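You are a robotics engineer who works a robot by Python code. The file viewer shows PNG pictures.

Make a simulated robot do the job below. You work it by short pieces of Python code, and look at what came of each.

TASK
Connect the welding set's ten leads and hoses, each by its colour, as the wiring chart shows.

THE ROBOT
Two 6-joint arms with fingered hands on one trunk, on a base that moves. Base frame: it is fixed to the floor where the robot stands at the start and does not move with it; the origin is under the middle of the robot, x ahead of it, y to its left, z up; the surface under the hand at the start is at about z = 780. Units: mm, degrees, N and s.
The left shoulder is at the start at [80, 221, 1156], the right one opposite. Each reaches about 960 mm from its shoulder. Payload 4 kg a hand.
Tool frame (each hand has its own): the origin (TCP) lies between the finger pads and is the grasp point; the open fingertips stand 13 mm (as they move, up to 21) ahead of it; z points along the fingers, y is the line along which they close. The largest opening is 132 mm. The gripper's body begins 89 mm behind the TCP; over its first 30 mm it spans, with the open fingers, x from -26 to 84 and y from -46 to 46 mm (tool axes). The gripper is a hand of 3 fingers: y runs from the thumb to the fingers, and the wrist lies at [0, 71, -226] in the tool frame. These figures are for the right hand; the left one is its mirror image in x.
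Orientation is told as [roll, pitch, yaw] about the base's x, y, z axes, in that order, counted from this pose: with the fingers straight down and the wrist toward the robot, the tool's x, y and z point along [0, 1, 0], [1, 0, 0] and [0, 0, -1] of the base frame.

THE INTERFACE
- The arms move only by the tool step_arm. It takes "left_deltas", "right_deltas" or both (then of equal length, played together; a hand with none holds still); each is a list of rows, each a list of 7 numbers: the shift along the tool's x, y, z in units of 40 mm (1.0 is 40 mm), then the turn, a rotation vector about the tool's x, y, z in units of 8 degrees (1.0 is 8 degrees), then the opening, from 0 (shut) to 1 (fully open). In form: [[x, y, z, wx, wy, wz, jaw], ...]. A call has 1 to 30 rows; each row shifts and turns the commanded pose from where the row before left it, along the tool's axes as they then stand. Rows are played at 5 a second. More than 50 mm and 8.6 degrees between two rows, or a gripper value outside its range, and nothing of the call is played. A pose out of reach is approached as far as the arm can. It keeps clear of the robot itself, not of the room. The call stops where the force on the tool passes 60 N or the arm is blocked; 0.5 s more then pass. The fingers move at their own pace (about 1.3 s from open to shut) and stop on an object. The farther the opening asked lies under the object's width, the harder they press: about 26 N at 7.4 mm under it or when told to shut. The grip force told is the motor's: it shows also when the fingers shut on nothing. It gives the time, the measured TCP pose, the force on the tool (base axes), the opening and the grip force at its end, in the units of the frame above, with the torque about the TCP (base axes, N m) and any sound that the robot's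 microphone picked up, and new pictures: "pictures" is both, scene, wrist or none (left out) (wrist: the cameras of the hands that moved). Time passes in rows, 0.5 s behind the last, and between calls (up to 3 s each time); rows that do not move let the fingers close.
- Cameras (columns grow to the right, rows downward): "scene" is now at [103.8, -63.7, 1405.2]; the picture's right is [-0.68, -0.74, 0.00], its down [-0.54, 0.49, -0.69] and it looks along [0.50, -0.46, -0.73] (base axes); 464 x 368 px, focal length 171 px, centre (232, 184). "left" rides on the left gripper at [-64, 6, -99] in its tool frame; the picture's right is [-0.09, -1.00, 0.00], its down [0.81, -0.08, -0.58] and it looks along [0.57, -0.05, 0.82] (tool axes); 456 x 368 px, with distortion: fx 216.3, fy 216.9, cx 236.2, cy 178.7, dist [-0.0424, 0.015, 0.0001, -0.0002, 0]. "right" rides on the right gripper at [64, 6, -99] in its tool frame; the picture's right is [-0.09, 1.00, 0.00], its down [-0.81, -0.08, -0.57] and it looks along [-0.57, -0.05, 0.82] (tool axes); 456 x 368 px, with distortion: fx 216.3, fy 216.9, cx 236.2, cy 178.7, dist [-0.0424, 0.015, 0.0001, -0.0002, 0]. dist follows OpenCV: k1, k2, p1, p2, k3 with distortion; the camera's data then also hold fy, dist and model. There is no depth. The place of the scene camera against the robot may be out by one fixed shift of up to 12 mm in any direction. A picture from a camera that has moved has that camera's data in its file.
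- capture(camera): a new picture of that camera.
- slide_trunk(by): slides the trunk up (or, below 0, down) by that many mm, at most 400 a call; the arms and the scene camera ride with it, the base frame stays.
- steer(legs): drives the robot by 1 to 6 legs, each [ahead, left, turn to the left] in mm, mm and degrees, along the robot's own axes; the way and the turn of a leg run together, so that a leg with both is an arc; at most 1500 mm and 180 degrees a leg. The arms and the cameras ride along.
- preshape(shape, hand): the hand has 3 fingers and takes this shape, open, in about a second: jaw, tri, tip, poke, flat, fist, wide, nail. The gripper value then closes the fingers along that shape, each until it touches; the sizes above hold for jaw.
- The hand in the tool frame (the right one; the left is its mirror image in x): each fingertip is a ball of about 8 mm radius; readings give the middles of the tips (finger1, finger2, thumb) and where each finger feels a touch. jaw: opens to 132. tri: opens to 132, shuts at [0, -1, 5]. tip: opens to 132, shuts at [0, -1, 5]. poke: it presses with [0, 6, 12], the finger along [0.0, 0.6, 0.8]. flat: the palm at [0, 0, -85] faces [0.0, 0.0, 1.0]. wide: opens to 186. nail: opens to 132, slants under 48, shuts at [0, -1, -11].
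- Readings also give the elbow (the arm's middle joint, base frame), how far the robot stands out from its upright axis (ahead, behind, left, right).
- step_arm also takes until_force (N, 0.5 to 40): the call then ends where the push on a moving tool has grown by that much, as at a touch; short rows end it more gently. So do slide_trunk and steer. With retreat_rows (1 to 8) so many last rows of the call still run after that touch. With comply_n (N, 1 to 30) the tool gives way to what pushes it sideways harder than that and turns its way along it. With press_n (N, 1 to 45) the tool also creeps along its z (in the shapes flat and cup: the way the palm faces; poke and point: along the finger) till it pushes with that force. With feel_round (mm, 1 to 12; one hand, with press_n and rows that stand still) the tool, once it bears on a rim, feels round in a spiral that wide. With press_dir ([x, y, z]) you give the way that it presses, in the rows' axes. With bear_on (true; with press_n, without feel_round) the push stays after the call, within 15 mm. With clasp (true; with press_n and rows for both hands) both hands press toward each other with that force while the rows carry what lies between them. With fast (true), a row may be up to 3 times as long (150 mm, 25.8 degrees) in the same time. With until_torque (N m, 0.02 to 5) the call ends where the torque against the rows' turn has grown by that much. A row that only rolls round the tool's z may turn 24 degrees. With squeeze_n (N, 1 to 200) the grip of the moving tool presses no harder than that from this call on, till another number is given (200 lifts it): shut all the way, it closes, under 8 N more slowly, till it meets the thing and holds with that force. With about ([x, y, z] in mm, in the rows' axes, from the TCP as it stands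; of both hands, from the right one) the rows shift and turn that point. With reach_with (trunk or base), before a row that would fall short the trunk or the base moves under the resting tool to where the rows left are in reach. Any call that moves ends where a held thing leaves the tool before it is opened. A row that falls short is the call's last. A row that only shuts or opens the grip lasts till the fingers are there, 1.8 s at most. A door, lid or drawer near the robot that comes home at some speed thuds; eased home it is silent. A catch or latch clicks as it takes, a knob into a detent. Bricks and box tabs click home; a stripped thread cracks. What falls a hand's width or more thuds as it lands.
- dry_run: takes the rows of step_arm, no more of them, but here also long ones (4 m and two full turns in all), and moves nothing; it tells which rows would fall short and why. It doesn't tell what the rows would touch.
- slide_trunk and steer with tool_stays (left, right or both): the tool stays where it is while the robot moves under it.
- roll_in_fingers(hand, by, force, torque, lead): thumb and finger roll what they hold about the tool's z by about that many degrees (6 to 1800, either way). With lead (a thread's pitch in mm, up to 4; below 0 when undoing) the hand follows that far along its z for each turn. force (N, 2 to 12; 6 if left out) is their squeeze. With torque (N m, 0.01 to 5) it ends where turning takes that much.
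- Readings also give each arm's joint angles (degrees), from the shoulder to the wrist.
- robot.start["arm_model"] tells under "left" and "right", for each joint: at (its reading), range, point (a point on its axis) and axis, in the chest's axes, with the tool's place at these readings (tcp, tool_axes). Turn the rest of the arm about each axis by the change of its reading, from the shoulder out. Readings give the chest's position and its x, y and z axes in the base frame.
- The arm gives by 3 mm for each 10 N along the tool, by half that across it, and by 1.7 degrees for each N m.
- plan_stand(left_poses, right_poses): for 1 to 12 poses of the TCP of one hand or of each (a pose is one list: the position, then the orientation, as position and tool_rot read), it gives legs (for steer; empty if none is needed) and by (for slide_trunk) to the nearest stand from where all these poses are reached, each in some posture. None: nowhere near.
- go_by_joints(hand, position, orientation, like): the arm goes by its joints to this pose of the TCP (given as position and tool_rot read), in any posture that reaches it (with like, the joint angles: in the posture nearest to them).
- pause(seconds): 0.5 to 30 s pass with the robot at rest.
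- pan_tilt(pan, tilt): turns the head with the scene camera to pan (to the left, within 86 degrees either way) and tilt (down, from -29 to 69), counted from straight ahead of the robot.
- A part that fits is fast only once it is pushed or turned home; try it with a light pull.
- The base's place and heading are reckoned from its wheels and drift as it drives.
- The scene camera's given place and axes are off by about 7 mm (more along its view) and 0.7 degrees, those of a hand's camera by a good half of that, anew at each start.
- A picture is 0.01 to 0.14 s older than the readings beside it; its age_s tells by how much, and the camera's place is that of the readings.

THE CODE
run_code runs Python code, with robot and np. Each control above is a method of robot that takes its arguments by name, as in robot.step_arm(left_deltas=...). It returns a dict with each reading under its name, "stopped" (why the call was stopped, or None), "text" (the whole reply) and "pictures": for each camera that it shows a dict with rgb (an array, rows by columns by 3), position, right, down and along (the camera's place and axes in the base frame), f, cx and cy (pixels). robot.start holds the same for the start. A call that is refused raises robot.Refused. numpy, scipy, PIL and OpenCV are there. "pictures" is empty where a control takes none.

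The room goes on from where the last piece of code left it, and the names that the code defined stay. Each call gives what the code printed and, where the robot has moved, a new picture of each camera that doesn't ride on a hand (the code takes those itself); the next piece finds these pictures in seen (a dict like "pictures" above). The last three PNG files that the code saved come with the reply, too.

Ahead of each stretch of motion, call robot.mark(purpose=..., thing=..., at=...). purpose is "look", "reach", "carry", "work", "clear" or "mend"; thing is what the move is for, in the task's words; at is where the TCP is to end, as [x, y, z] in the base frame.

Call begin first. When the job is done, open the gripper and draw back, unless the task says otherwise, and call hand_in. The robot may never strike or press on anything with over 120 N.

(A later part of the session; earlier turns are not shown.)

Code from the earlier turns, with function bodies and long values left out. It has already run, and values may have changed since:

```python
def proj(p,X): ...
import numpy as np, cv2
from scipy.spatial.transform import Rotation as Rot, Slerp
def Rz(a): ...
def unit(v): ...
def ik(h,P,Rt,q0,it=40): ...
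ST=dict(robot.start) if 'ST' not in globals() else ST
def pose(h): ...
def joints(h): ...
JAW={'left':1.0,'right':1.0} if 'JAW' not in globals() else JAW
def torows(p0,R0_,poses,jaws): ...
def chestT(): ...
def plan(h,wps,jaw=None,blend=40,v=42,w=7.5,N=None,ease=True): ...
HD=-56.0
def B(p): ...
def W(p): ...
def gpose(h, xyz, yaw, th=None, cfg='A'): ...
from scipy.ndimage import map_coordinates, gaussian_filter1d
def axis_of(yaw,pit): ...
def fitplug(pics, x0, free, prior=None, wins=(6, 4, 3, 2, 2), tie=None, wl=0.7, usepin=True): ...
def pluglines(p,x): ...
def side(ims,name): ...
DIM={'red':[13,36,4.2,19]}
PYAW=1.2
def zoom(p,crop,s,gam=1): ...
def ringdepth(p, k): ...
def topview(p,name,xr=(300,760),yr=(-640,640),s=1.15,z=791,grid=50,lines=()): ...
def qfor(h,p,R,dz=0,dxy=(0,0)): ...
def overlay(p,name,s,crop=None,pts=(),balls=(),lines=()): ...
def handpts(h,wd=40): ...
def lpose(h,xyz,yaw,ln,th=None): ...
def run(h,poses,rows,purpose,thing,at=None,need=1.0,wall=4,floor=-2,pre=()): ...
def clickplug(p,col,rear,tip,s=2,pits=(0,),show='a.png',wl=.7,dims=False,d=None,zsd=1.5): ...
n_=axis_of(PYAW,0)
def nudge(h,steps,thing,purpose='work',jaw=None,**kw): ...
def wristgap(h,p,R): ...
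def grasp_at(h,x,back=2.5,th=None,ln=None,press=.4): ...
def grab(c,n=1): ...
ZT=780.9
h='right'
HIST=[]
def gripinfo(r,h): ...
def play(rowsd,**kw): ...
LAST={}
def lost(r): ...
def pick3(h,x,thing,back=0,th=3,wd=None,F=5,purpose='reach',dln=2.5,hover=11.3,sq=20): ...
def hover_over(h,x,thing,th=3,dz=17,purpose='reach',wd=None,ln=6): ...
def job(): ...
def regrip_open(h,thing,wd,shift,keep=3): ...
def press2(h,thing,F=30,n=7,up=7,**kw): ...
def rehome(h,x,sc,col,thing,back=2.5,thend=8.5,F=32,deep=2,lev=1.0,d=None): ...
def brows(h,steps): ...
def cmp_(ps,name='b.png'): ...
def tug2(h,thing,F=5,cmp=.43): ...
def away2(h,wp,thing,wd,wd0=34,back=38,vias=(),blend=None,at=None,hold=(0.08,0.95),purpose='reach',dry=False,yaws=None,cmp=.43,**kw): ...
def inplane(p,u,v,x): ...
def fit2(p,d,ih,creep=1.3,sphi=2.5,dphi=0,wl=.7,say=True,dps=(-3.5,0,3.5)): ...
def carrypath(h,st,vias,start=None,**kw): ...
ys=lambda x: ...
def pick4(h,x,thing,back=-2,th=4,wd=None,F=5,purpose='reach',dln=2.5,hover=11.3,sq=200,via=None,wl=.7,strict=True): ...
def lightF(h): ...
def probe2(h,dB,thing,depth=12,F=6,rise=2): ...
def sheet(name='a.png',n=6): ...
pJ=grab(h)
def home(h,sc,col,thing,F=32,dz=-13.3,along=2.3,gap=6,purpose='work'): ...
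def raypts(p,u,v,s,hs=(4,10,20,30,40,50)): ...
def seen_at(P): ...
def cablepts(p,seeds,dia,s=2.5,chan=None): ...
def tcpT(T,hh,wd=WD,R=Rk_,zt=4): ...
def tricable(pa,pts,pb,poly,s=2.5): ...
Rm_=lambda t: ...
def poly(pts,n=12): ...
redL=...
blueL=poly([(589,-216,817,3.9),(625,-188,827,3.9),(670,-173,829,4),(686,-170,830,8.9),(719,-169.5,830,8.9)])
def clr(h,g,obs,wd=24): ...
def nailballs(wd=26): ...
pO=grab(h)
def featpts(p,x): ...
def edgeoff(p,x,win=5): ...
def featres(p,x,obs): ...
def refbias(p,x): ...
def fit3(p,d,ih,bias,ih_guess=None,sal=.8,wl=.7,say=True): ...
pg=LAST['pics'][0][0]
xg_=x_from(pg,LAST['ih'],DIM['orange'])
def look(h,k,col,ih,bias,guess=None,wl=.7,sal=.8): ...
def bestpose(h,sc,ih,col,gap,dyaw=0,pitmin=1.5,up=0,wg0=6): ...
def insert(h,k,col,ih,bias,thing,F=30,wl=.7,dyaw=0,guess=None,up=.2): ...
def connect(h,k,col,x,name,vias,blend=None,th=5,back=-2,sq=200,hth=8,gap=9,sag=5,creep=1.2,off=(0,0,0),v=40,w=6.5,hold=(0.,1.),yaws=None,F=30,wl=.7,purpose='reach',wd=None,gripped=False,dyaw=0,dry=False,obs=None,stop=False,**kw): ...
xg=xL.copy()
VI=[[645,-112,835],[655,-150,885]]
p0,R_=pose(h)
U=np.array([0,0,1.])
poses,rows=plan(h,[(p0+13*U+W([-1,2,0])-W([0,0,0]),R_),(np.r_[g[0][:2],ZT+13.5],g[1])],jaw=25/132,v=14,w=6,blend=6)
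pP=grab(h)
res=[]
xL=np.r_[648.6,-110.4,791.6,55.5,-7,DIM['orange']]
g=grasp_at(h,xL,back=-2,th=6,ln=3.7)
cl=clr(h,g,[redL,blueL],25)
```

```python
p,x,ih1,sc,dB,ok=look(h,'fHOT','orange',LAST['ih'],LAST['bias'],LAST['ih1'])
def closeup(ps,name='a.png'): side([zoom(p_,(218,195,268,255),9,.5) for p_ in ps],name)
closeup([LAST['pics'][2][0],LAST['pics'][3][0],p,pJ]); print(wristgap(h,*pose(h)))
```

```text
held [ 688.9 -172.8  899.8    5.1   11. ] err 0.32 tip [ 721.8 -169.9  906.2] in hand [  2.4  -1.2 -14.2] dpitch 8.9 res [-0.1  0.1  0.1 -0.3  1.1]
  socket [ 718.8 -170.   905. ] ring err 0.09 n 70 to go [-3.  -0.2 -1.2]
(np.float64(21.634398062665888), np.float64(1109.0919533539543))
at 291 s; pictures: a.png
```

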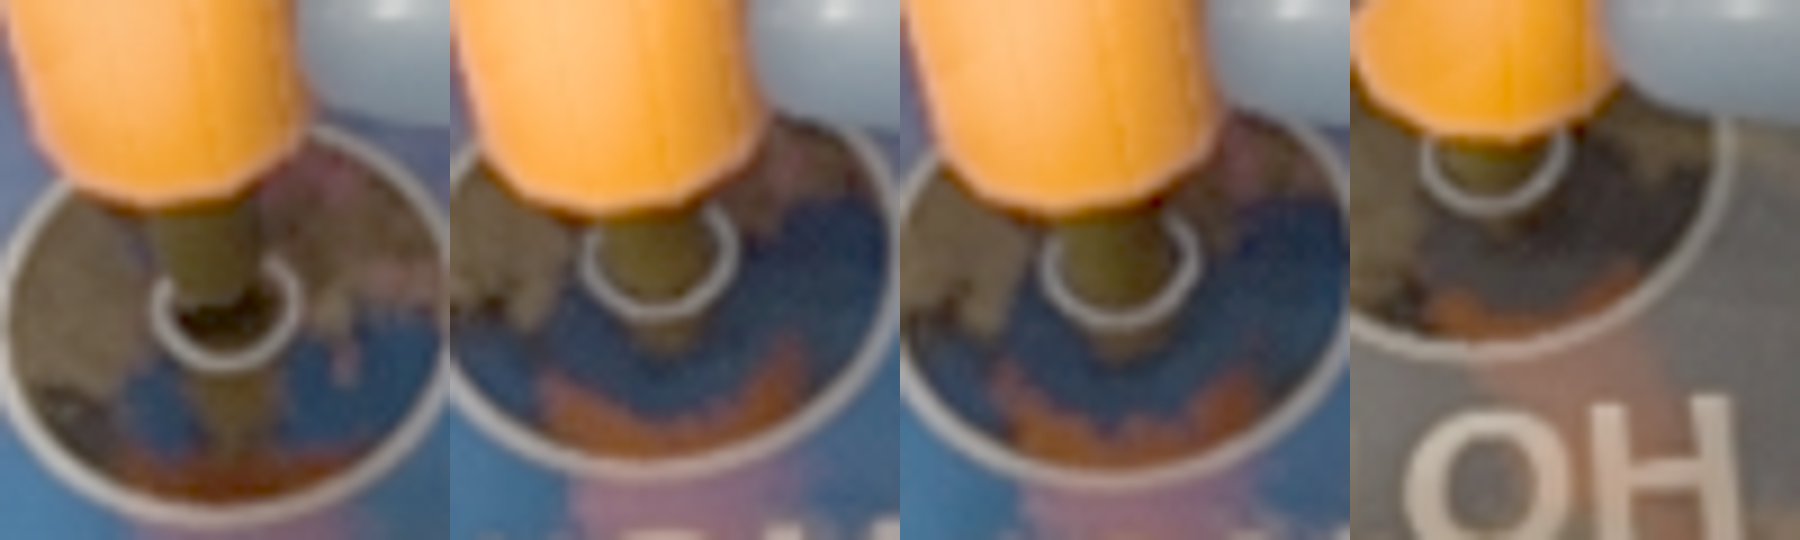

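```python
p0=pose(h)[0]
r=nudge(h,[(0.3,0,1.5),(1,0,1.3),(2,0.1,.7),(2.5,0.1,.7),(2.5,0.1,.7)],'orange plug into feed unit HOT',until_force=9); gripinfo(r,h)
p,x,ih1,sc,dB,ok=look(h,'fHOT','orange',LAST['ih'],LAST['bias'],LAST['ih1']); closeup([LAST['pics'][3][0],p,pJ])
```

```text
t 292.8 stopped: stopped in row 5 (right hand): the force on the tool changed by as much as was asked; the commanded pose now lies on the row's line, as far along as the tool got {}
  right [424.8, -592.6, 888.3] [-7.8, 0.3, 34.9] F [-0.2, 2.5, 0.1] M [-0.03, 0.02, 0.12] w 13.4 g 25.8 q [-11.4  34.9  59.6 -41.1 -94.2 -79.6]
  >> right_touch: [[11.4, 8.3, -12.0], [-12.8, 10.3, -11.6], [0.0, -9.6, -12.7]]
  >> right joints allow a turn about the tool's z of: [260.0, -80.0]
  >> stops so far: 1
  >> stopped in row 5 (right hand): the force on the tool changed by as much as was asked; the commanded pose now lies on the row's line, as far along as the tool got
  went [0.8 1.1 2.2] F [-2.2  1.2  0.1] M [-3.3 -1.4 12. ]
  t 292.8 width 13.4 tips [[11.2, 13.8, -11.4], [-11.3, 15.2, -11.1], [-1.0, -15.5, -12.8]] touch [[11.4, 8.3, -12.0], [-12.8, 10.3, -11.6], [0.0, -9.6, -12.7]] F [-2.2  1.2  0.1] M [-3. -1. 12.]
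  held [ 690.1 -172.7  902.     5.6    8.4] err 0.44 tip [ 723.2 -169.4  906.9] in hand [  2.4  -1.1 -13.9] dpitch 6.7 res [-0.   0.   0.1 -0.2  0.8]
  socket [ 718.3 -169.9  905.2] ring err 0.10 n 63 to go [-4.9 -0.5 -1.7]
at 293 s; pictures: scene, a.png
```

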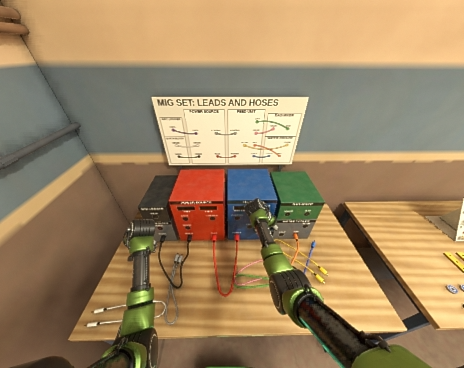

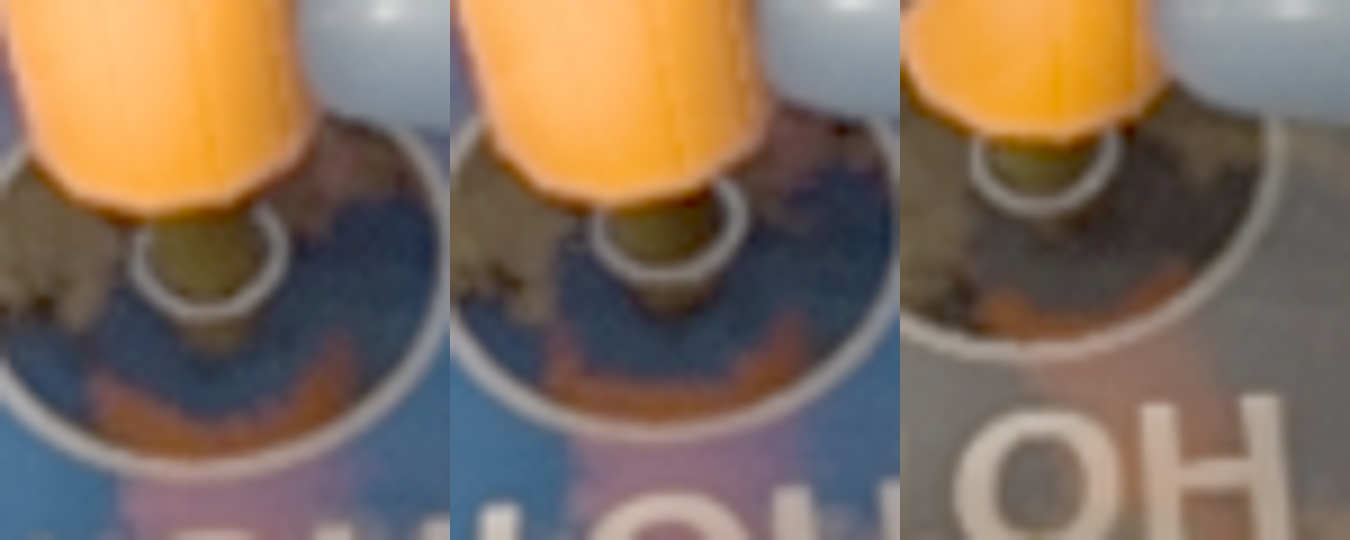

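```python
def presshome(h,thing,rise,F=30,lat=0,n=7):
    p0,R_=pose(h); rows=brows(h,[(0,lat*t,rise*t,0) for t in [.65,.35]+[0]*(n-2)])
    robot.mark(purpose='work',thing=thing,at=(p0+10*n_).round().tolist())
    r=play({h:rows},press_n=F,press_dir=(R_.T@axis_of(PYAW,6)).tolist(),squeeze_n=200); gripinfo(r,h); print('  went',Rz(-HD)@(pose(h)[0]-p0),r.get('heard')); LAST['pics'].append((grab(h),[])); return r
r=presshome(h,'orange plug into feed unit HOT',2.6,lat=1); sheet(n=3)
```

```text
t 294.5 stopped: None {}
  right [430.9, -600.2, 892.0] [-7.9, -0.1, 34.9] F [-13.7, 19.2, -1.7] M [-0.23, -0.12, 0.23] w 13.6 g 25.9 q [-11.1  37.5  55.4 -40.6 -92.8 -78.9]
  >> left_mean force: [-0.05, 0.02, -0.12]
  >> right_mean force: [-12.08, 16.99, -2.06]
  >> right_touch: [[11.3, 9.4, -12.7], [-13.2, 10.4, -10.7], [-0.5, -7.9, -13.1]]
  >> right joints allow a turn about the tool's z of: [60.0, -80.0]
  >> stops so far: 1
  t 294.5 width 13.6 tips [[12.3, 14.1, -11.5], [-11.3, 15.2, -11.1], [0.5, -13.1, -14.2]] touch [[11.3, 9.4, -12.7], [-13.2, 10.4, -10.7], [-0.5, -7.9, -13.1]] F [-23.6  -0.6  -1.7] M [ -3. -26.  23.]
  went [9.5 1.8 3.4] None
at 295 s; pictures: scene, a.png
```

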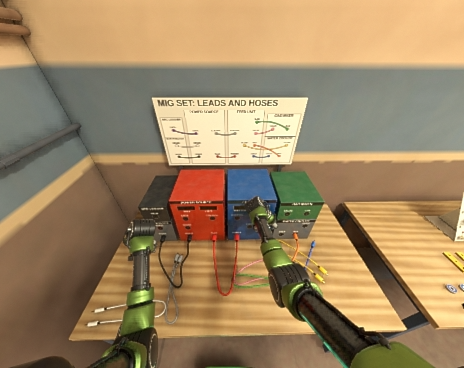

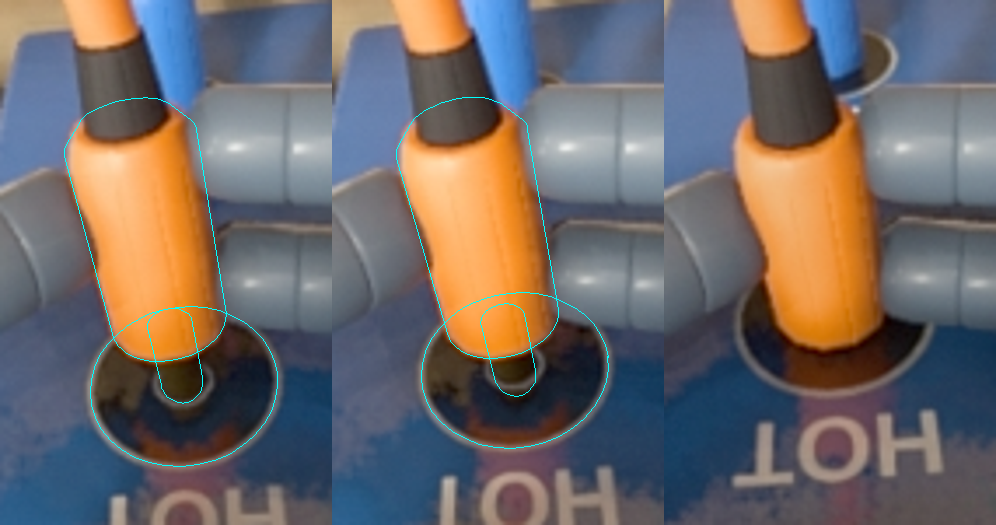

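```python
p=grab(h); sc,f=ringdepth(p,'fHOT'); print(sc,B(pose(h)[0])-sc)
print(home(h,sc,'orange','orange plug into feed unit HOT',F=28,dz=-13.6,along=2.5,gap=2)); sheet(n=3)
```

```text
[ 719.1 -170.   905.7] [-14.   -0.4 -13.5]
t 298.4 stopped: None {}
  right [425.7, -594.5, 892.1] [-8.3, -0.2, 35.0] F [-1.4, 1.7, -0.5] M [-0.02, 0.01, 0.05] w 12.1 g 25.8 q [-11.4  34.8  60.6 -40.7 -94.5 -79.9]
  >> right_touch: [[8.9, 7.8, -11.8], [-11.6, 9.3, -11.8], [0.4, -7.7, -12.7]]
  >> right joints allow a turn about the tool's z of: [260.0, -80.0]
  >> stops so far: 1
  t 298.4 width 12.1 tips [[11.9, 11.9, -12.3], [-11.3, 15.2, -11.1], [-0.1, -14.0, -12.4]] touch [[8.9, 7.8, -11.8], [-11.6, 9.3, -11.8], [0.4, -7.7, -12.7]] F [-2.2 -0.2 -0.5] M [-2. -1.  5.]
  shift [-6.3  0.2 -0.1] now [-22.9  -0.8 -13.6]
poor grip
at 299 s; pictures: scene, a.png
```

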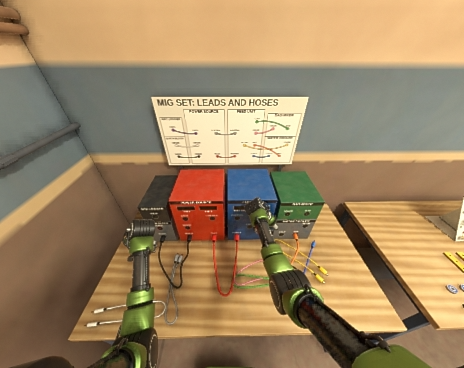

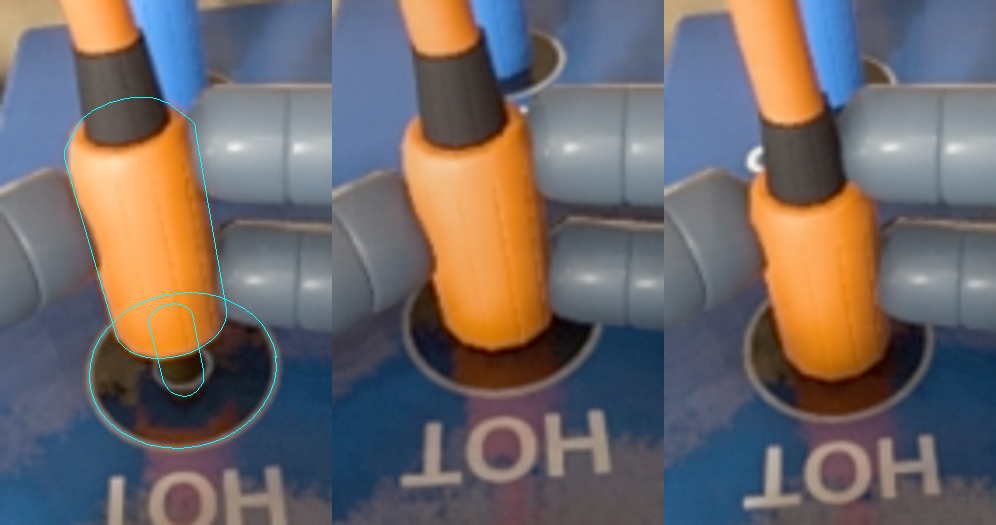

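```python
r=press2(h,'orange plug into feed unit HOT',F=30,n=7); LAST['pics'].append((grab(h),[])); sheet(n=3)
print([(hh[0]['time'],hh[0].get('heard')) for hh in HIST[-8:]])
```

```text
t 300.2 stopped: None {'heard': 'snap'}
  right [428.1, -595.8, 892.0] [-7.8, 0.0, 34.9] F [-17.7, 25.6, -0.9] M [-0.32, -0.22, 0.07] w 12.1 g 25.6 q [-11.3  36.7  56.8 -40.7 -93.5 -79.2]
  >> left_mean force: [-0.16, -0.08, -0.11]
  >> right_mean force: [-12.31, 17.14, -0.23]
  >> right_touch: [[9.1, 8.9, -11.2], [-11.4, 8.9, -12.9], [-0.1, -9.0, -13.5]]
  >> right joints allow a turn about the tool's z of: [70.0, -80.0]
  >> heard: snap
  >> stops so far: 1
  went [ 2.1  0.8 -0.6] heard snap
  t 300.2 width 12.1 tips [[11.9, 12.6, -10.7], [-11.2, 13.8, -10.5], [-0.1, -14.0, -12.4]] touch [[9.1, 8.9, -11.2], [-11.4, 8.9, -12.9], [-0.1, -9.0, -13.5]] F [-31.1  -0.4  -0.9] M [  0. -39.   7.]
[(286.0, None), (287.4, None), (289.4, None), (291.0, None), (292.8, None), (294.5, None), (298.4, None), (300.2, 'snap')]
at 300 s; pictures: scene, a.png
```

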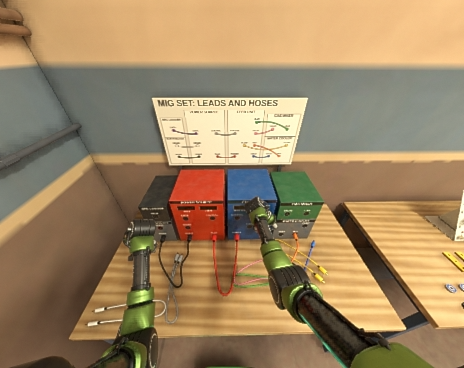

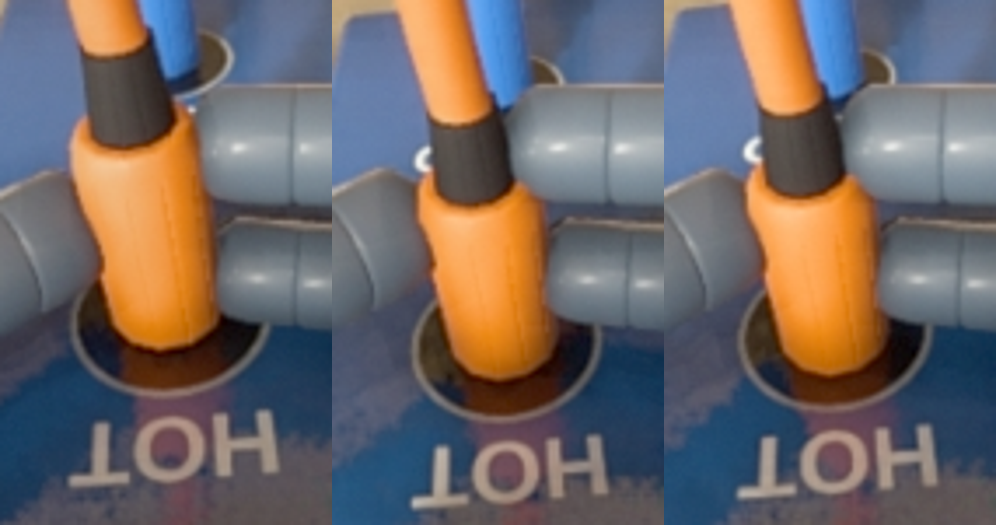

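```python
r,Fp=tug2(h,'orange plug in feed unit HOT',F=6,cmp=.47)
pK=grab(h); S=grab('scene'); topview(S,'b.png',xr=(300,740),yr=(-560,60),s=2.4); side([overlay(pK,None,2.2)],'a.png')
```

```text
t 301.1 stopped: None {}
  right [427.2, -593.9, 893.3] [-8.2, 0.0, 35.0] F [2.9, -1.7, -2.2] M [0.06, 0.08, 0.05] w 11.9 g 25.9 q [-11.4  34.7  60.9 -40.9 -94.7 -80.2]
  >> right_touch: [[8.9, 7.1, -12.0], [-12.3, 9.3, -11.2], [-0.8, -7.6, -12.9]]
  >> right joints allow a turn about the tool's z of: [260.0, -80.0]
  >> stops so far: 1
  pull: commanded 17.4, went [-3.   0.2  1.5] F [ 3.   1.5 -2.2] width 11.9
at 301 s; pictures: scene, b.png, a.png
```

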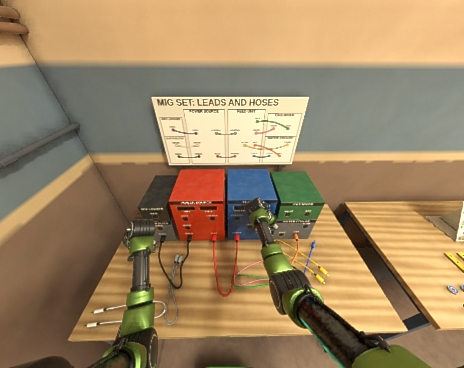

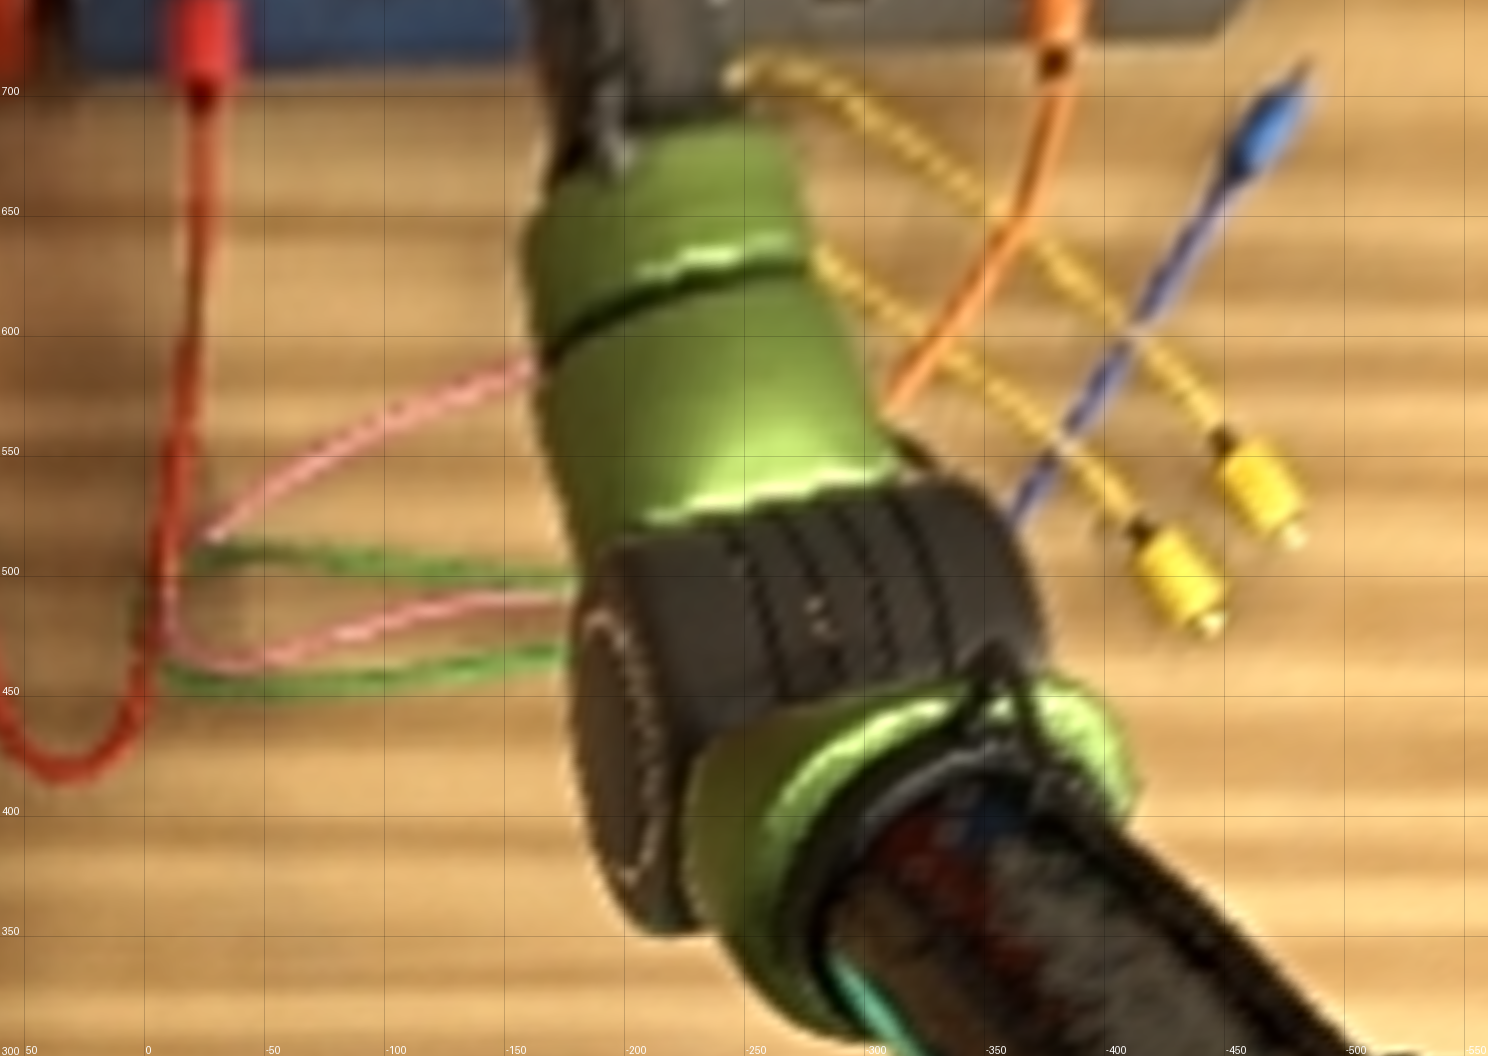

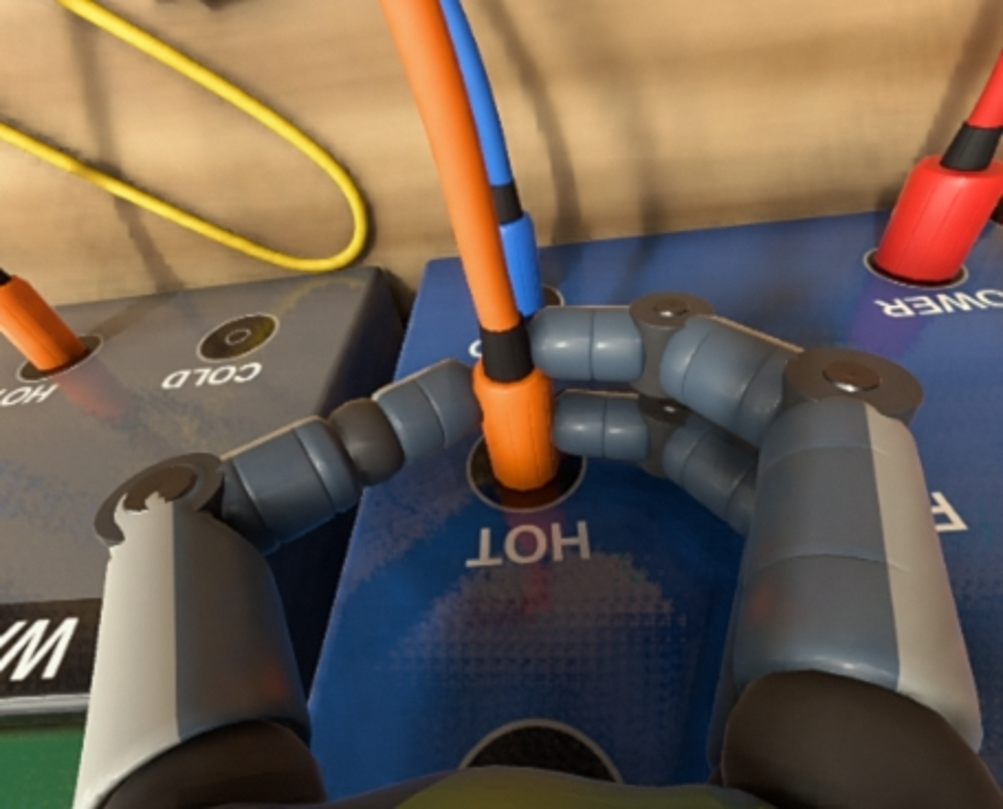

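```python
for dz in (0,20,30,40,50):
    print(dz,[qfor(h,*lpose(h,[535,-462,781],-143,ln,th_),dz)[0] for ln,th_ in ((0,5),(6,5),(6,10))], qfor(h,*gpose(h,[712,-91,893],2,8),dz)[0], qfor(h,*gpose(h,[718,-284,816],2,7),dz)[0], qfor(h,*lpose(h,[686,-465,779],-28,6,5),dz)[0],qfor(h,*gpose(h,[722,-402,891],2,8),dz)[0])
print(ST['chest position'],ST['trunk travel left (down, up)'])
```

```text
0 [4.7, 3.3, 4.1] 21.5 24.0 -99 38.7
20 [-99, 8.3, 9.9] 24.8 11.5 -99 35.5
30 [-99, 11.3, 13.8] 26.6 -99 -99 32.8
40 [-99, 14.8, -99] 23.2 -99 -99 29.8
50 [-99, 9.8, -99] 18.5 -99 -99 26.4
[183.5, 73.6, 1409.1] [-662.0, 178.0]
at 301 s; pictures: none, as the robot has not moved
```

```python
orL=poly([(715,-170,906,8.9),(685,-171,906,8.9),(668,-172,905,4),(620,-190,890,4),(570,-235,860,4),(530,-280,835,4),(480,-295,815,4),(455,-275,800,4)])
orR=poly([(724,-364,830,8.9),(690,-365,830,8.9),(672,-365,829,4),(625,-345,822,4),(570,-310,812,4),(530,-283,808,4),(490,-262,800,4)])
def clr2(h,g,obs,wd=28):
    P,R_=nailballs(wd); sg=1 if h=='right' else -1; P2,R2=handpts(h,wd); P=np.r_[P,P2[6:12]]; R_=np.r_[R_,R2[6:12]]; X=np.array([B(g[0]+g[1]@a) for a in P])
    return [int((np.linalg.norm(X[:,None]-o[None,:,:3],axis=2)-R_[:,None]-o[None,:,3]).min()) for o in obs]+[int((X[:,2]-R_).min()-ZT)]
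wp=lpose(h,[540,-460,820],-143,14,5)
ps=away2(h,wp,'yellow plug',34,dry=True,back=42,vias=[(W([630,-300,915]),None),(W([590,-450,860]),None)],blend=[25,60,50],hold=(0.06,1.0),yaws=(None if False else None))
print([clr2(h,p_,[orL,orR],34) for p_ in ps]); print([int(qfor(h,*p_)[0]) for p_ in ps])
```

```text
max lean 30   wrist gap 35
[[ 683  668  660  656  652  648  644  640  636  631  627  623  619  615  612  608  603  599  592  583  568  551  544  541  540]
 [-170 -177 -193 -208 -222 -236 -250 -265 -281 -296 -311 -325 -340 -355 -369 -384 -400 -415 -431 -445 -454 -458 -459 -460 -460]
 [ 912  929  931  929  927  925  923  920  917  913  909  905  900  895  890  884  878  872  865  855  843  828  823  821  820]
 [  -8   -8   -8   -8   -8   -8   -8   -7   -7   -7   -7   -7   -7   -7   -7   -7   -6   -6   -6   -6   -6   -5   -5   -5   -5]
 [  -2   -6  -11  -15  -20  -25  -29  -32  -34  -35  -36  -37  -37  -37  -37  -37  -36  -35  -35  -33  -31  -29  -22  -16  -14]
 [  91   85   80   74   69   64   58   51   44   37   30   22   15    8    1   -7  -14  -21  -29  -36  -43  -49  -52  -53  -53]
 [  12   22   26   28   30   32   36   39   43   48   52   57   62   67   70   72   75   79   86   96  112  121  119  113  109]
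 [   4    4    4    4    4    4    4    4    4    4    4    4    4    4    3    3    3    3    3    3    3   10   10   12   12]
 [ 118  134  133  129  125  121  117  113  109  105  101   96   91   86   81   75   70   64   57   48   36   23   20   20   20]]
[[13, 158, 133], [25, 162, 149], [26, 148, 149], [30, 132, 144], [37, 118, 140], [43, 106, 135], [52, 96, 130], [62, 88, 125], [73, 81, 120], [82, 75, 115], [83, 72, 111], [82, 68, 106], [81, 65, 100], [81, 64, 95], [82, 64, 90], [83, 67, 85], [86, 71, 80], [89, 78, 74], [92, 85, 67], [94, 90, 59], [92, 87, 48], [86, 80, 36], [87, 82, 35], [90, 85, 36], [92, 86, 36]]
[16, 10, 8, 7, 6, 6, 6, 6, 6, 7, 7, 7, 7, 7, 7, 7, 7, 7, 7, 7, 7, 7, 3, 0, -1]
at 301 s; pictures: none, as the robot has not moved
```

```python
wp=lpose(h,[538,-462,815],-143,25,5)
r=away2(h,wp,'yellow plug',36,back=42,vias=[(W([630,-300,915]),None),(W([590,-440,858]),None)],blend=[25,60,50],hold=(0.06,1.0),at=W([535,-465,781]).round().tolist())
pQ=grab(h); side([overlay(pQ,None,2.5)],'a.png')
```

```text
max lean 24   wrist gap 35
clear of units 13, bench 11; right margin 6.1 end q [  25.   18.   76.    4. -109.   32.]
t 308.6 stopped: None {}
  right [94.8, -623.5, 812.3] [-4.9, -25.1, -109.4] F [0.2, -1.4, -0.4] M [0.02, 0.01, 0.02] w 36.1 g 0.0 q [  25.    17.3   76.3    4.1 -108.5   32. ]
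  >> right joints allow a turn about the tool's z of: [140.0, -210.0]
  >> stops so far: 1
  bench [ 535.2 -461.4  812.3] aim [ 538. -462.  815.] 24 rows
at 309 s; pictures: scene, a.png
```

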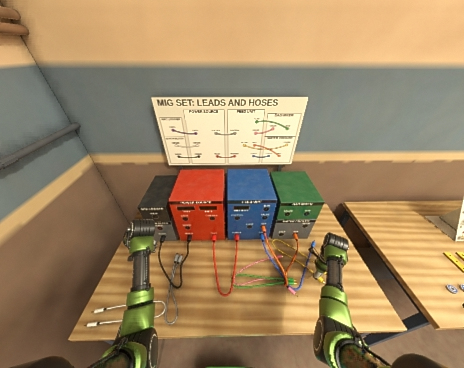

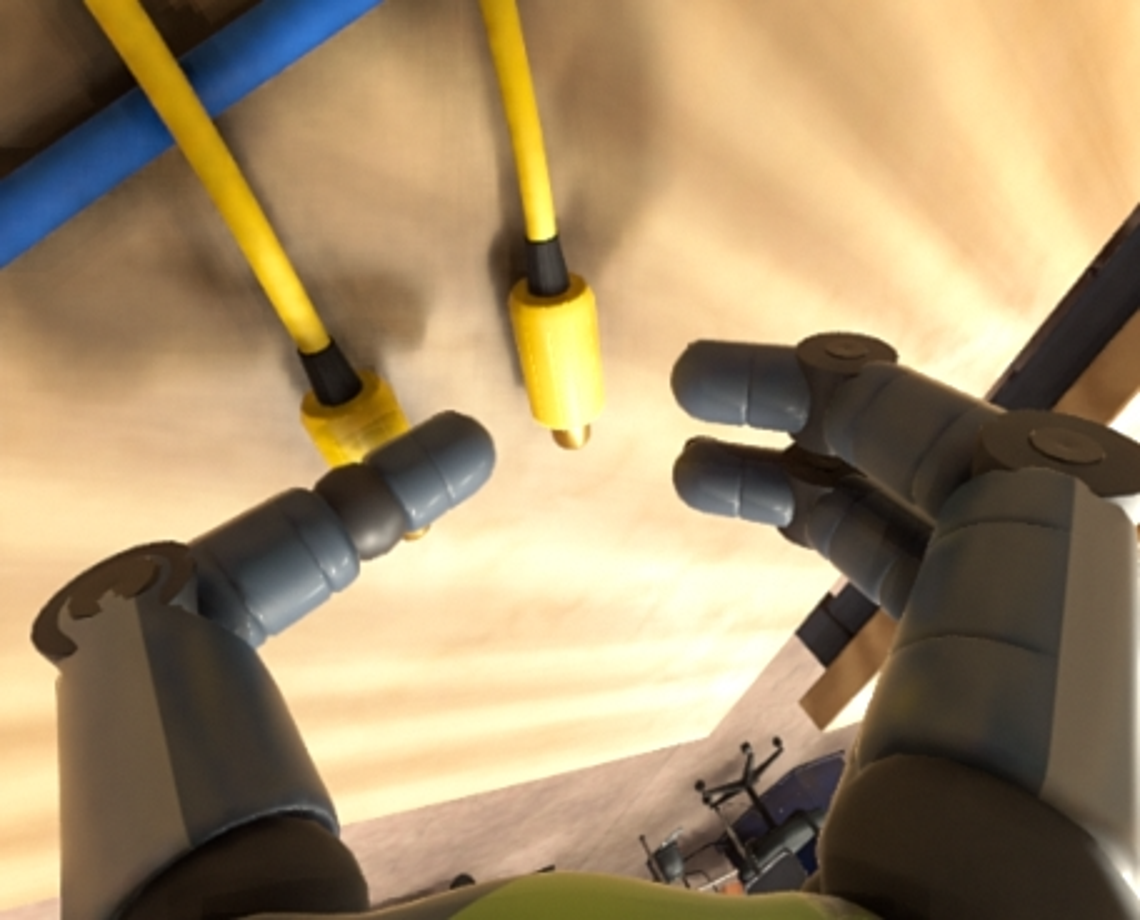

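```python
xA=clickplug(pQ,'yellow',(550,290),(573,447),s=2.5,d=[11,36,4.5,13],dims=True,show=None,wl=.4)
xA=clickplug(pQ,'yellow',(550,290),(573,447),s=2.5,d=list(xA[5:]),dims=True,show=None,wl=.4)
d_=list(xA[5:]); xB=clickplug(pQ,'yellow',(338,392),(418,537),s=2.5,d=d_,show=None,wl=.4)
side([overlay(pQ,None,7,(110,90,260,225),lines=pluglines(pQ,xA)+pluglines(pQ,xB))],'a.png')
S=grab('scene'); topview(S,'b.png',xr=(300,740),yr=(-560,60),s=2.4)
```

```text
yellow [ 543.4 -458.5  791.9 -143.     0.     9.7   34.2    5.4   13.3] err 0.11 click length 46.3
yellow [ 543.1 -459.3  790.6 -143.     0.     9.8   34.5    5.4   13.5] err 0.11 click length 46.8
yellow [ 505.8 -425.7  790.7 -140.1    0.     9.8   34.5    5.4   13.5] err 0.14 click length 48.7
at 309 s; pictures: a.png, b.png
```

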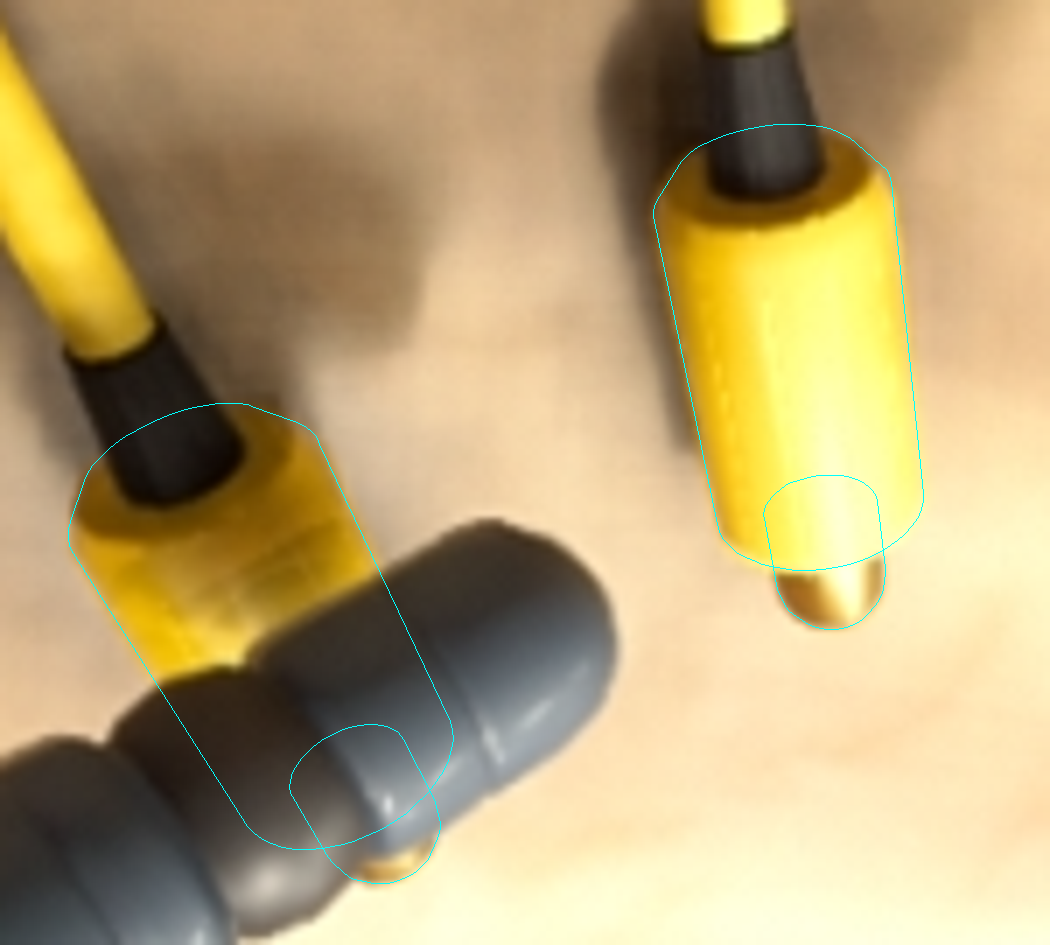

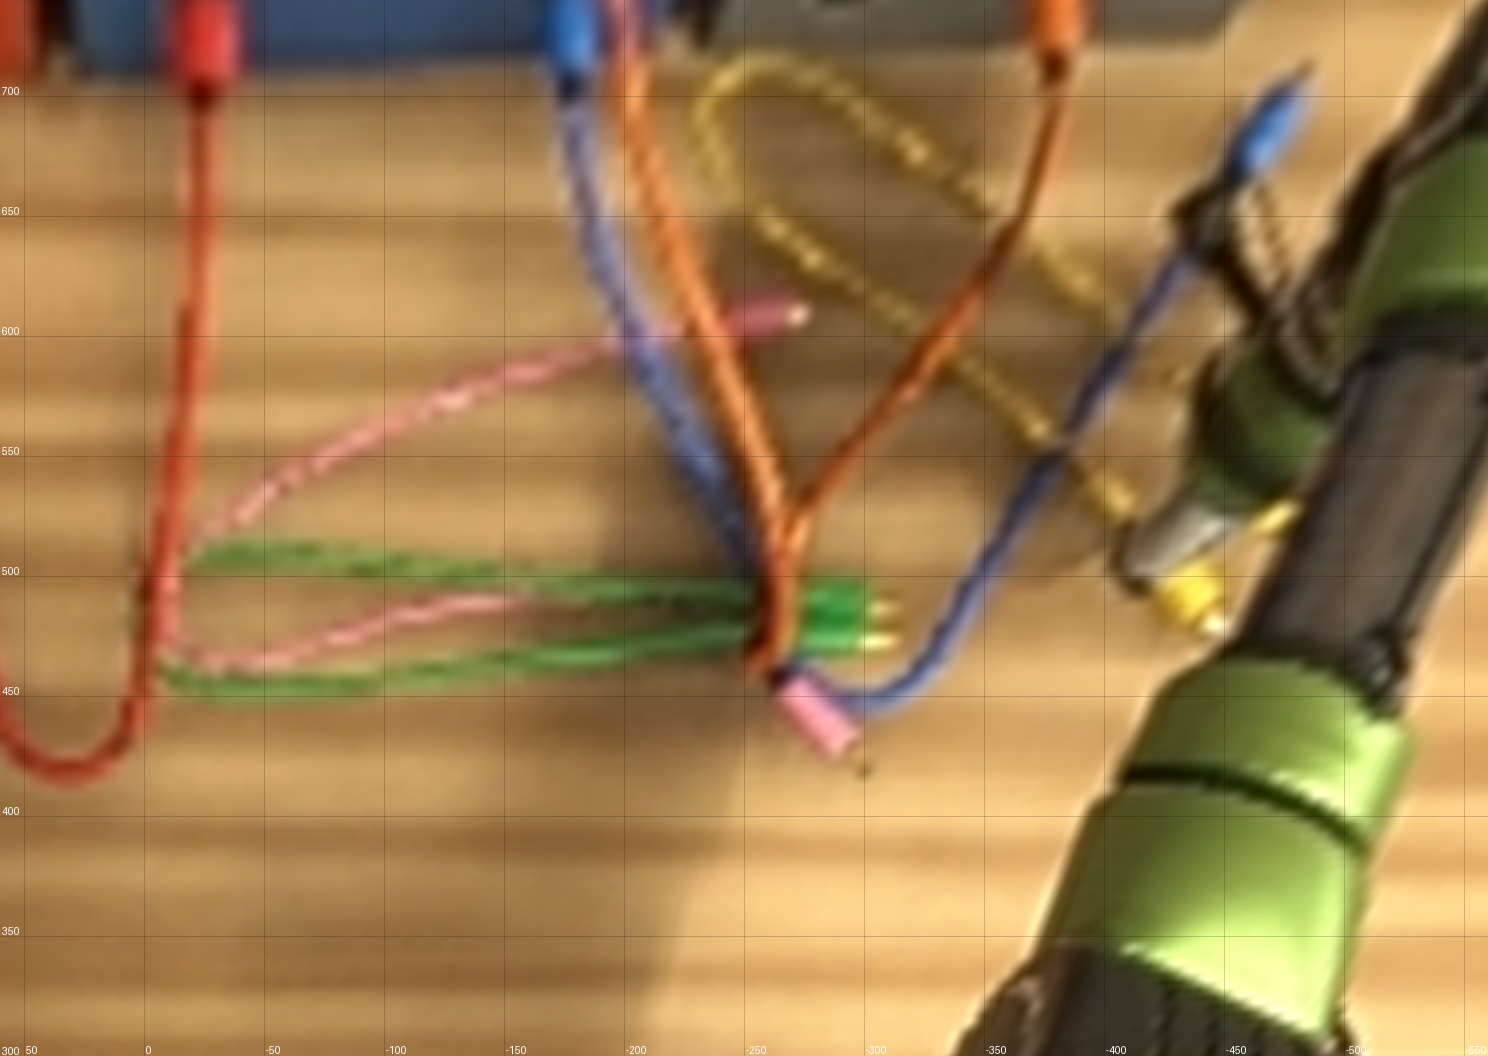

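```python
DIM['yellow']=[9.8,34.5,5.4,13.5]
def edgeoff(p,x,win=5):
    X,a=featpts(p,x); rgb=p['rgb'].astype(float); res=[]
    for i,P in enumerate(X):
        c=proj(p,P)[0]; t=unit(proj(p,P+a)[0]-c); n=np.array([-t[1],t[0]]); k=np.arange(-win-4,win+4.01,.25)
        pr=np.mean([[map_coordinates(rgb[...,j],[c[1]+k*t[1]+o*n[1],c[0]+k*t[0]+o*n[0]],order=1) for j in range(3)] for o in (-2,-1,0,1,2)],0).T
        f=np.linalg.norm(gaussian_filter1d(pr,2,axis=0,order=1),axis=1); ok=np.abs(k)<=win
        if i==0: s=gaussian_filter1d(np.log(pr.max(1)+12),2,order=1); j=(s*ok).argmax(); j=j+f[j:j+5].argmax()
        else: s=f*(gaussian_filter1d(np.linalg.norm(pr-pr[:8].mean(0),axis=1),2,order=1)>0); j=(s*ok).argmax()
        sl=slice(max(j-5,0),j+6); w_=np.clip(f[sl]-.4*f[j],0,None); res.append(c+t*(w_@k[sl]/w_.sum()))
    return np.array(res)
print(refbias(pg,xg_),refbias(pQ,xA))
def wedgevia(x,side_=-1,lns=(17,13,9,8),th=5,k=1.):
    def f(g):
        y=-side_*g[1][:,1]*[1,1,0]; U=np.array([0,0,1.])
        return [(g[0]+o*k*y+z*U,lpose(h,[0,0,0],x[3],ln,th+x[4])[1]) for (o,z),ln in zip(((13,18),(6,9),(-1,3.5),(-2.5,1)),lns)]
    return f
g=grasp_at(h,xA,back=-1.2,th=6,ln=7); g[0][2]=ZT+1; print([round(qfor(h,*w_)[0],1) for w_ in wedgevia(xA,th=6)(g)+[g]])
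xA[2]=790.5
VI=[[450,-525,885],[425,-470,990],[445,-300,1015],[560,-110,975]]
ps=connect(h,'fFLOW','yellow',xA,'feed unit FLOW',VI,blend=[50,60,80,60],th=6,hold=(.03,.62),dry=True,v=44,w=7); print([clr2(h,p_,[orL,orR],16) for p_ in ps[-6:]])
```

```text
[2.4 0.7] [1.8 2.3]
[5.9, 5.3, 4.5, 4.7, 5.3]
  max lean 70 [[ 539  535  524  510  497  483  470  459  451  444  440  436  433  431  430  429  430  431  434  436  439  443  450  459  471  492  514  537  548  560  572  585  599  614  629  645  661  674  680]
 [-463 -467 -474 -483 -492 -502 -510 -514 -514 -509 -502 -494 -485 -474 -461 -447 -432 -416 -397 -377 -356 -335 -312 -287 -259 -222 -185 -149 -135 -124 -116 -109 -105 -102 -100  -98  -96  -94  -93]
 [ 782  787  800  815  831  847  862  879  896  913  929  944  958  970  980  989  994  998 1001 1004 1006 1008 1009 1008 1005  999  991  983  978  972  965  957  947  937  927  916  904  895  891]
 [  -6   -6   -6   -6   -6   -7   -7   -7   -7   -7   -7   -7   -7   -7   -8   -8   -8   -8   -8   -8   -8   -8   -8   -8   -8   -8   -8   -8   -8   -8   -8   -8   -8   -8   -8   -8   -8   -8   -8]
 [  -9  -16  -22  -28  -32  -35  -37  -40  -43  -45  -48  -51  -54  -58  -61  -64  -68  -72  -72  -71  -71  -71  -71  -70  -70  -70  -70  -70  -64  -57  -50  -43  -36  -29  -22  -15   -8   -2    0]
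 [ -53  -53  -51  -47  -41  -35  -28  -22  -15   -9   -3    4   10   16   22   29   35   41   48   55   61   68   75   82   89   92   92   92   92   92   92   92   92   92   92   92   92   92   92]
 [  96  115  139  163  189  206  221  234  244  252  259  266  271  274  274  274  274  272  269  266  263  258  252  243  229  206  183  158  147  135  122  109   95   80   65   49   33   17   11]
 [  12   12   10   10   10    3    3    3    3    3    3    3    0    1    1    1    1    1    1    1    1    1    1    1    4    4    4   12    4    4    4    4    4    4    4    4    4   12   12]
 [ -15  -13   -3   10   24   39   53   67   81   95  108  120  131  141  148  153  156  157  160  163  166  168  168  168  165  159  151  143  143  143  143  142  139  131  124  116  108  101   96]]
  rows 39 pitch 7.0 wrist gap 28.117437795629655 at home (np.float64(4.050285298631358), np.float64(1114.7717642223754)) margins [6, 5, 5, 6, 6, 7, 7, 8, 9, 10, 11, 11, 11, 11, 10, 9, 8, 7, 6, 3, 1, -1, -3, -4, -5, -5, -2, 1, 6, 6, 6, 6, 6, 7, 8, 10, 12, 14, 16, 17] 23
[[43, 175, 148], [36, 182, 142], [29, 190, 133], [21, 198, 124], [17, 205, 116], [15, 209, 111]]
at 309 s; pictures: none, as the robot has not moved
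```

```python
def tplan(h,wps,yaws=None,jaw=None,blend=45,v=42,w=7.5,lim=-109,hold=(0.,1.),start=None,say=True):
    p0,R_=start or pose(h); Re=wps[-1][1]; N=61
    pts=[p0]+[np.array(w_[0],float) for w_ in wps]; bl=blend if np.ndim(blend) else [blend]*(len(pts)-2); P=[pts[0]]
    for i in range(1,len(pts)-1):
        a,b,c=pts[i-1:i+2]; ra=min(bl[i-1],np.linalg.norm(b-a)*.49); rc=min(bl[i-1],np.linalg.norm(c-b)*.49); s0=b+unit(a-b)*ra; s1=b+unit(c-b)*rc
        P+=[(1-t)**2*s0+2*t*(1-t)*b+t*t*s1 for t in np.linspace(0,1,9)]
    P=np.array(P+[pts[-1]]); s=np.r_[0,np.cumsum(np.linalg.norm(np.diff(P,axis=0),axis=1))]; u=np.linspace(0,1,N); P=np.array([np.interp(u*s[-1],s,P[:,j]) for j in range(3)]).T
    yw=lambda R:np.degrees(np.arctan2(*(np.cross(R[:,1]*[1,1,0],[0,0,1.]))[[1,0]]))
    y0,y1=yw(R_),yw(Re); dy=(y1-y0+180)%360-180
    if yaws is not None: dy+=360*round((yaws-dy)/360)
    t=np.clip((u-hold[0])/(hold[1]-hold[0]),0,1); t=.6*t+.4*t*t*(3-2*t)
    Rs=Slerp([0,1],Rot.from_matrix([R_,Rz(-dy)@Re]))(u).as_matrix(); Rs=[Rz(dy*tt)@R for tt,R in zip(t,Rs)]
    c,C=chestT(); sh=c+C@np.array([76,221 if h=='left' else -221,0]); q=joints(h) if start is None else (qfor(h,p0,R_)[1]); L=np.zeros(N); AX=[]
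    for i in range(N):
        d=unit((P[i]+Rs[i]@np.array([0,71,-226])-sh)*[1,1,0]); AX.append(np.cross(d,[0,0,1.]))
        if i in(0,N-1): continue
        l=max(0,L[i-1]-8)
        while True:
            q2,ok=ik(h,C.T@(P[i]-c),C.T@Rot.from_rotvec(AX[i]*np.radians(l)).as_matrix()@Rs[i],q)
            if q2[4]>=lim or l>=70: break
            l+=2
        q=q2; L[i]=l
    j=int(L.argmax()); L=np.r_[np.maximum.accumulate(L[:j+1]),np.maximum.accumulate(L[:j:-1])[::-1]]; L0=L.copy()
    for _ in range(40): L[1:-1]=np.maximum((L[:-2]+2*L[1:-1]+L[2:])/4,L0[1:-1])
    Rs=[Rot.from_rotvec(a*np.radians(l)).as_matrix()@R for a,l,R in zip(AX,L,Rs)]; RR=Rot.from_matrix(Rs)
    dt=np.maximum(np.linalg.norm(np.diff(P,axis=0),axis=1)/v,np.degrees((RR[:-1].inv()*RR[1:]).magnitude())/w); T=np.r_[0,np.cumsum(dt)]; n=int(np.ceil(T[-1]+1.2))
    wv=np.ones(n); wv[0]=.5; wv[-1]=.4
    if n>3: wv[-2]=.85
    ts=np.minimum(np.cumsum(wv)/wv.sum()*T[-1],T[-1]); poses=list(zip(np.array([np.interp(ts,T,P[:,j]) for j in range(3)]).T,Slerp(T,RR)(ts).as_matrix()))
    if say: print('  max tilt %.0f'%L.max(),end=' ')
    return poses,torows(p0,R_,poses,[JAW[h] if jaw is None else jaw]*n)
def carrypath(h,st,vias,start=None,**kw): return tplan(h,[(W(v),None) for v in vias]+[st],jaw=0,start=start,**kw)
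VI=[[455,-525,870],[445,-470,950],[480,-290,965],[580,-110,945]]
ps=connect(h,'fFLOW','yellow',xA,'feed unit FLOW',VI,blend=[50,60,80,60],th=6,hold=(.05,.6),dry=True,v=42,w=7,hth=9); print([clr2(h,p_,[orL,orR],16) for p_ in ps[-12:]])
print([ (int(np.degrees(np.arcsin(-p_[1][2,0]))),int(np.degrees(np.arcsin(p_[1][2,1])))) for p_ in ps])
```

```text
max tilt 34 [[ 540  536  524  510  497  485  474  464  457  452  450  449  449  449  451  453  455  458  461  464  468  472  477  484  493  508  527  547  570  600  635  666  680]
 [-463 -466 -474 -485 -494 -503 -510 -512 -511 -505 -496 -486 -474 -460 -446 -432 -417 -402 -387 -371 -355 -338 -319 -299 -275 -241 -205 -169 -136 -112 -101  -96  -93]
 [ 781  785  798  812  826  839  852  867  883  898  912  924  934  942  948  952  954  956  957  958  959  960  961  961  961  959  956  952  945  933  915  899  891]
 [  -5   -2    1    1    0   -4   -8  -13  -17  -21  -25  -27  -29  -30  -30  -29  -28  -27  -25  -23  -21  -20  -18  -16  -15  -14  -14  -14  -14  -12  -10   -9   -9]
 [  -8  -14  -21  -26  -30  -33  -35  -35  -35  -35  -33  -31  -28  -25  -22  -19  -16  -13  -11   -8   -7   -5   -4   -3   -2   -2   -2   -3   -3   -2   -1    0    0]
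 [ -53  -54  -55  -51  -45  -38  -30  -22  -13   -5    3   10   17   24   30   35   41   47   53   59   65   71   77   84   91   92   92   92   92   92   92   92   92]
 [ 100  123  145  169  192  206  216  223  228  230  231  232  233  231  228  226  223  221  219  218  218  217  216  214  210  194  173  152  128   96   60   29   14]
 [  12   10   10   10   10    3    3    3    3    3    3    3    3    4    4    4    4    4    4    4    4    4    4    4    1    1    1    1    1    4    4    4    4]
 [ -16  -14   -5    7   19   31   44   59   74   90  105  118  129  138  145  151  154  157  159  162  164  165  166  166  165  164  160  156  150  138  119  103   95]]
  rows 33 pitch 8.0 wrist gap 31.91920625727741 at home (np.float64(7.91506791045196), np.float64(1113.6996355609501)) margins [6, 5, 5, 7, 7, 7, 7, 7, 7, 7, 7, 8, 7, 7, 7, 7, 6, 6, 6, 7, 7, 7, 8, 9, 10, 11, 9, 7, 6, 6, 7, 10, 15, 17] 23
[[137, 161, 179], [134, 160, 179], [129, 158, 180], [123, 156, 180], [112, 153, 178], [101, 157, 174], [90, 167, 171], [80, 182, 164], [65, 194, 152], [44, 200, 134], [24, 205, 118], [15, 208, 110]]
[(4, 8), (1, 14), (-1, 20), (-1, 26), (0, 30), (3, 33), (6, 34), (10, 35), (13, 35), (17, 34), (20, 33), (23, 30), (25, 27), (26, 25), (27, 22), (27, 18), (26, 15), (25, 13), (24, 10), (22, 8), (21, 6), (19, 5), (17, 3), (16, 2), (14, 2), (14, 2), (14, 2), (14, 2), (14, 2), (12, 1), (10, 0), (9, 0), (8, 0)]
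at 309 s; pictures: none, as the robot has not moved
```

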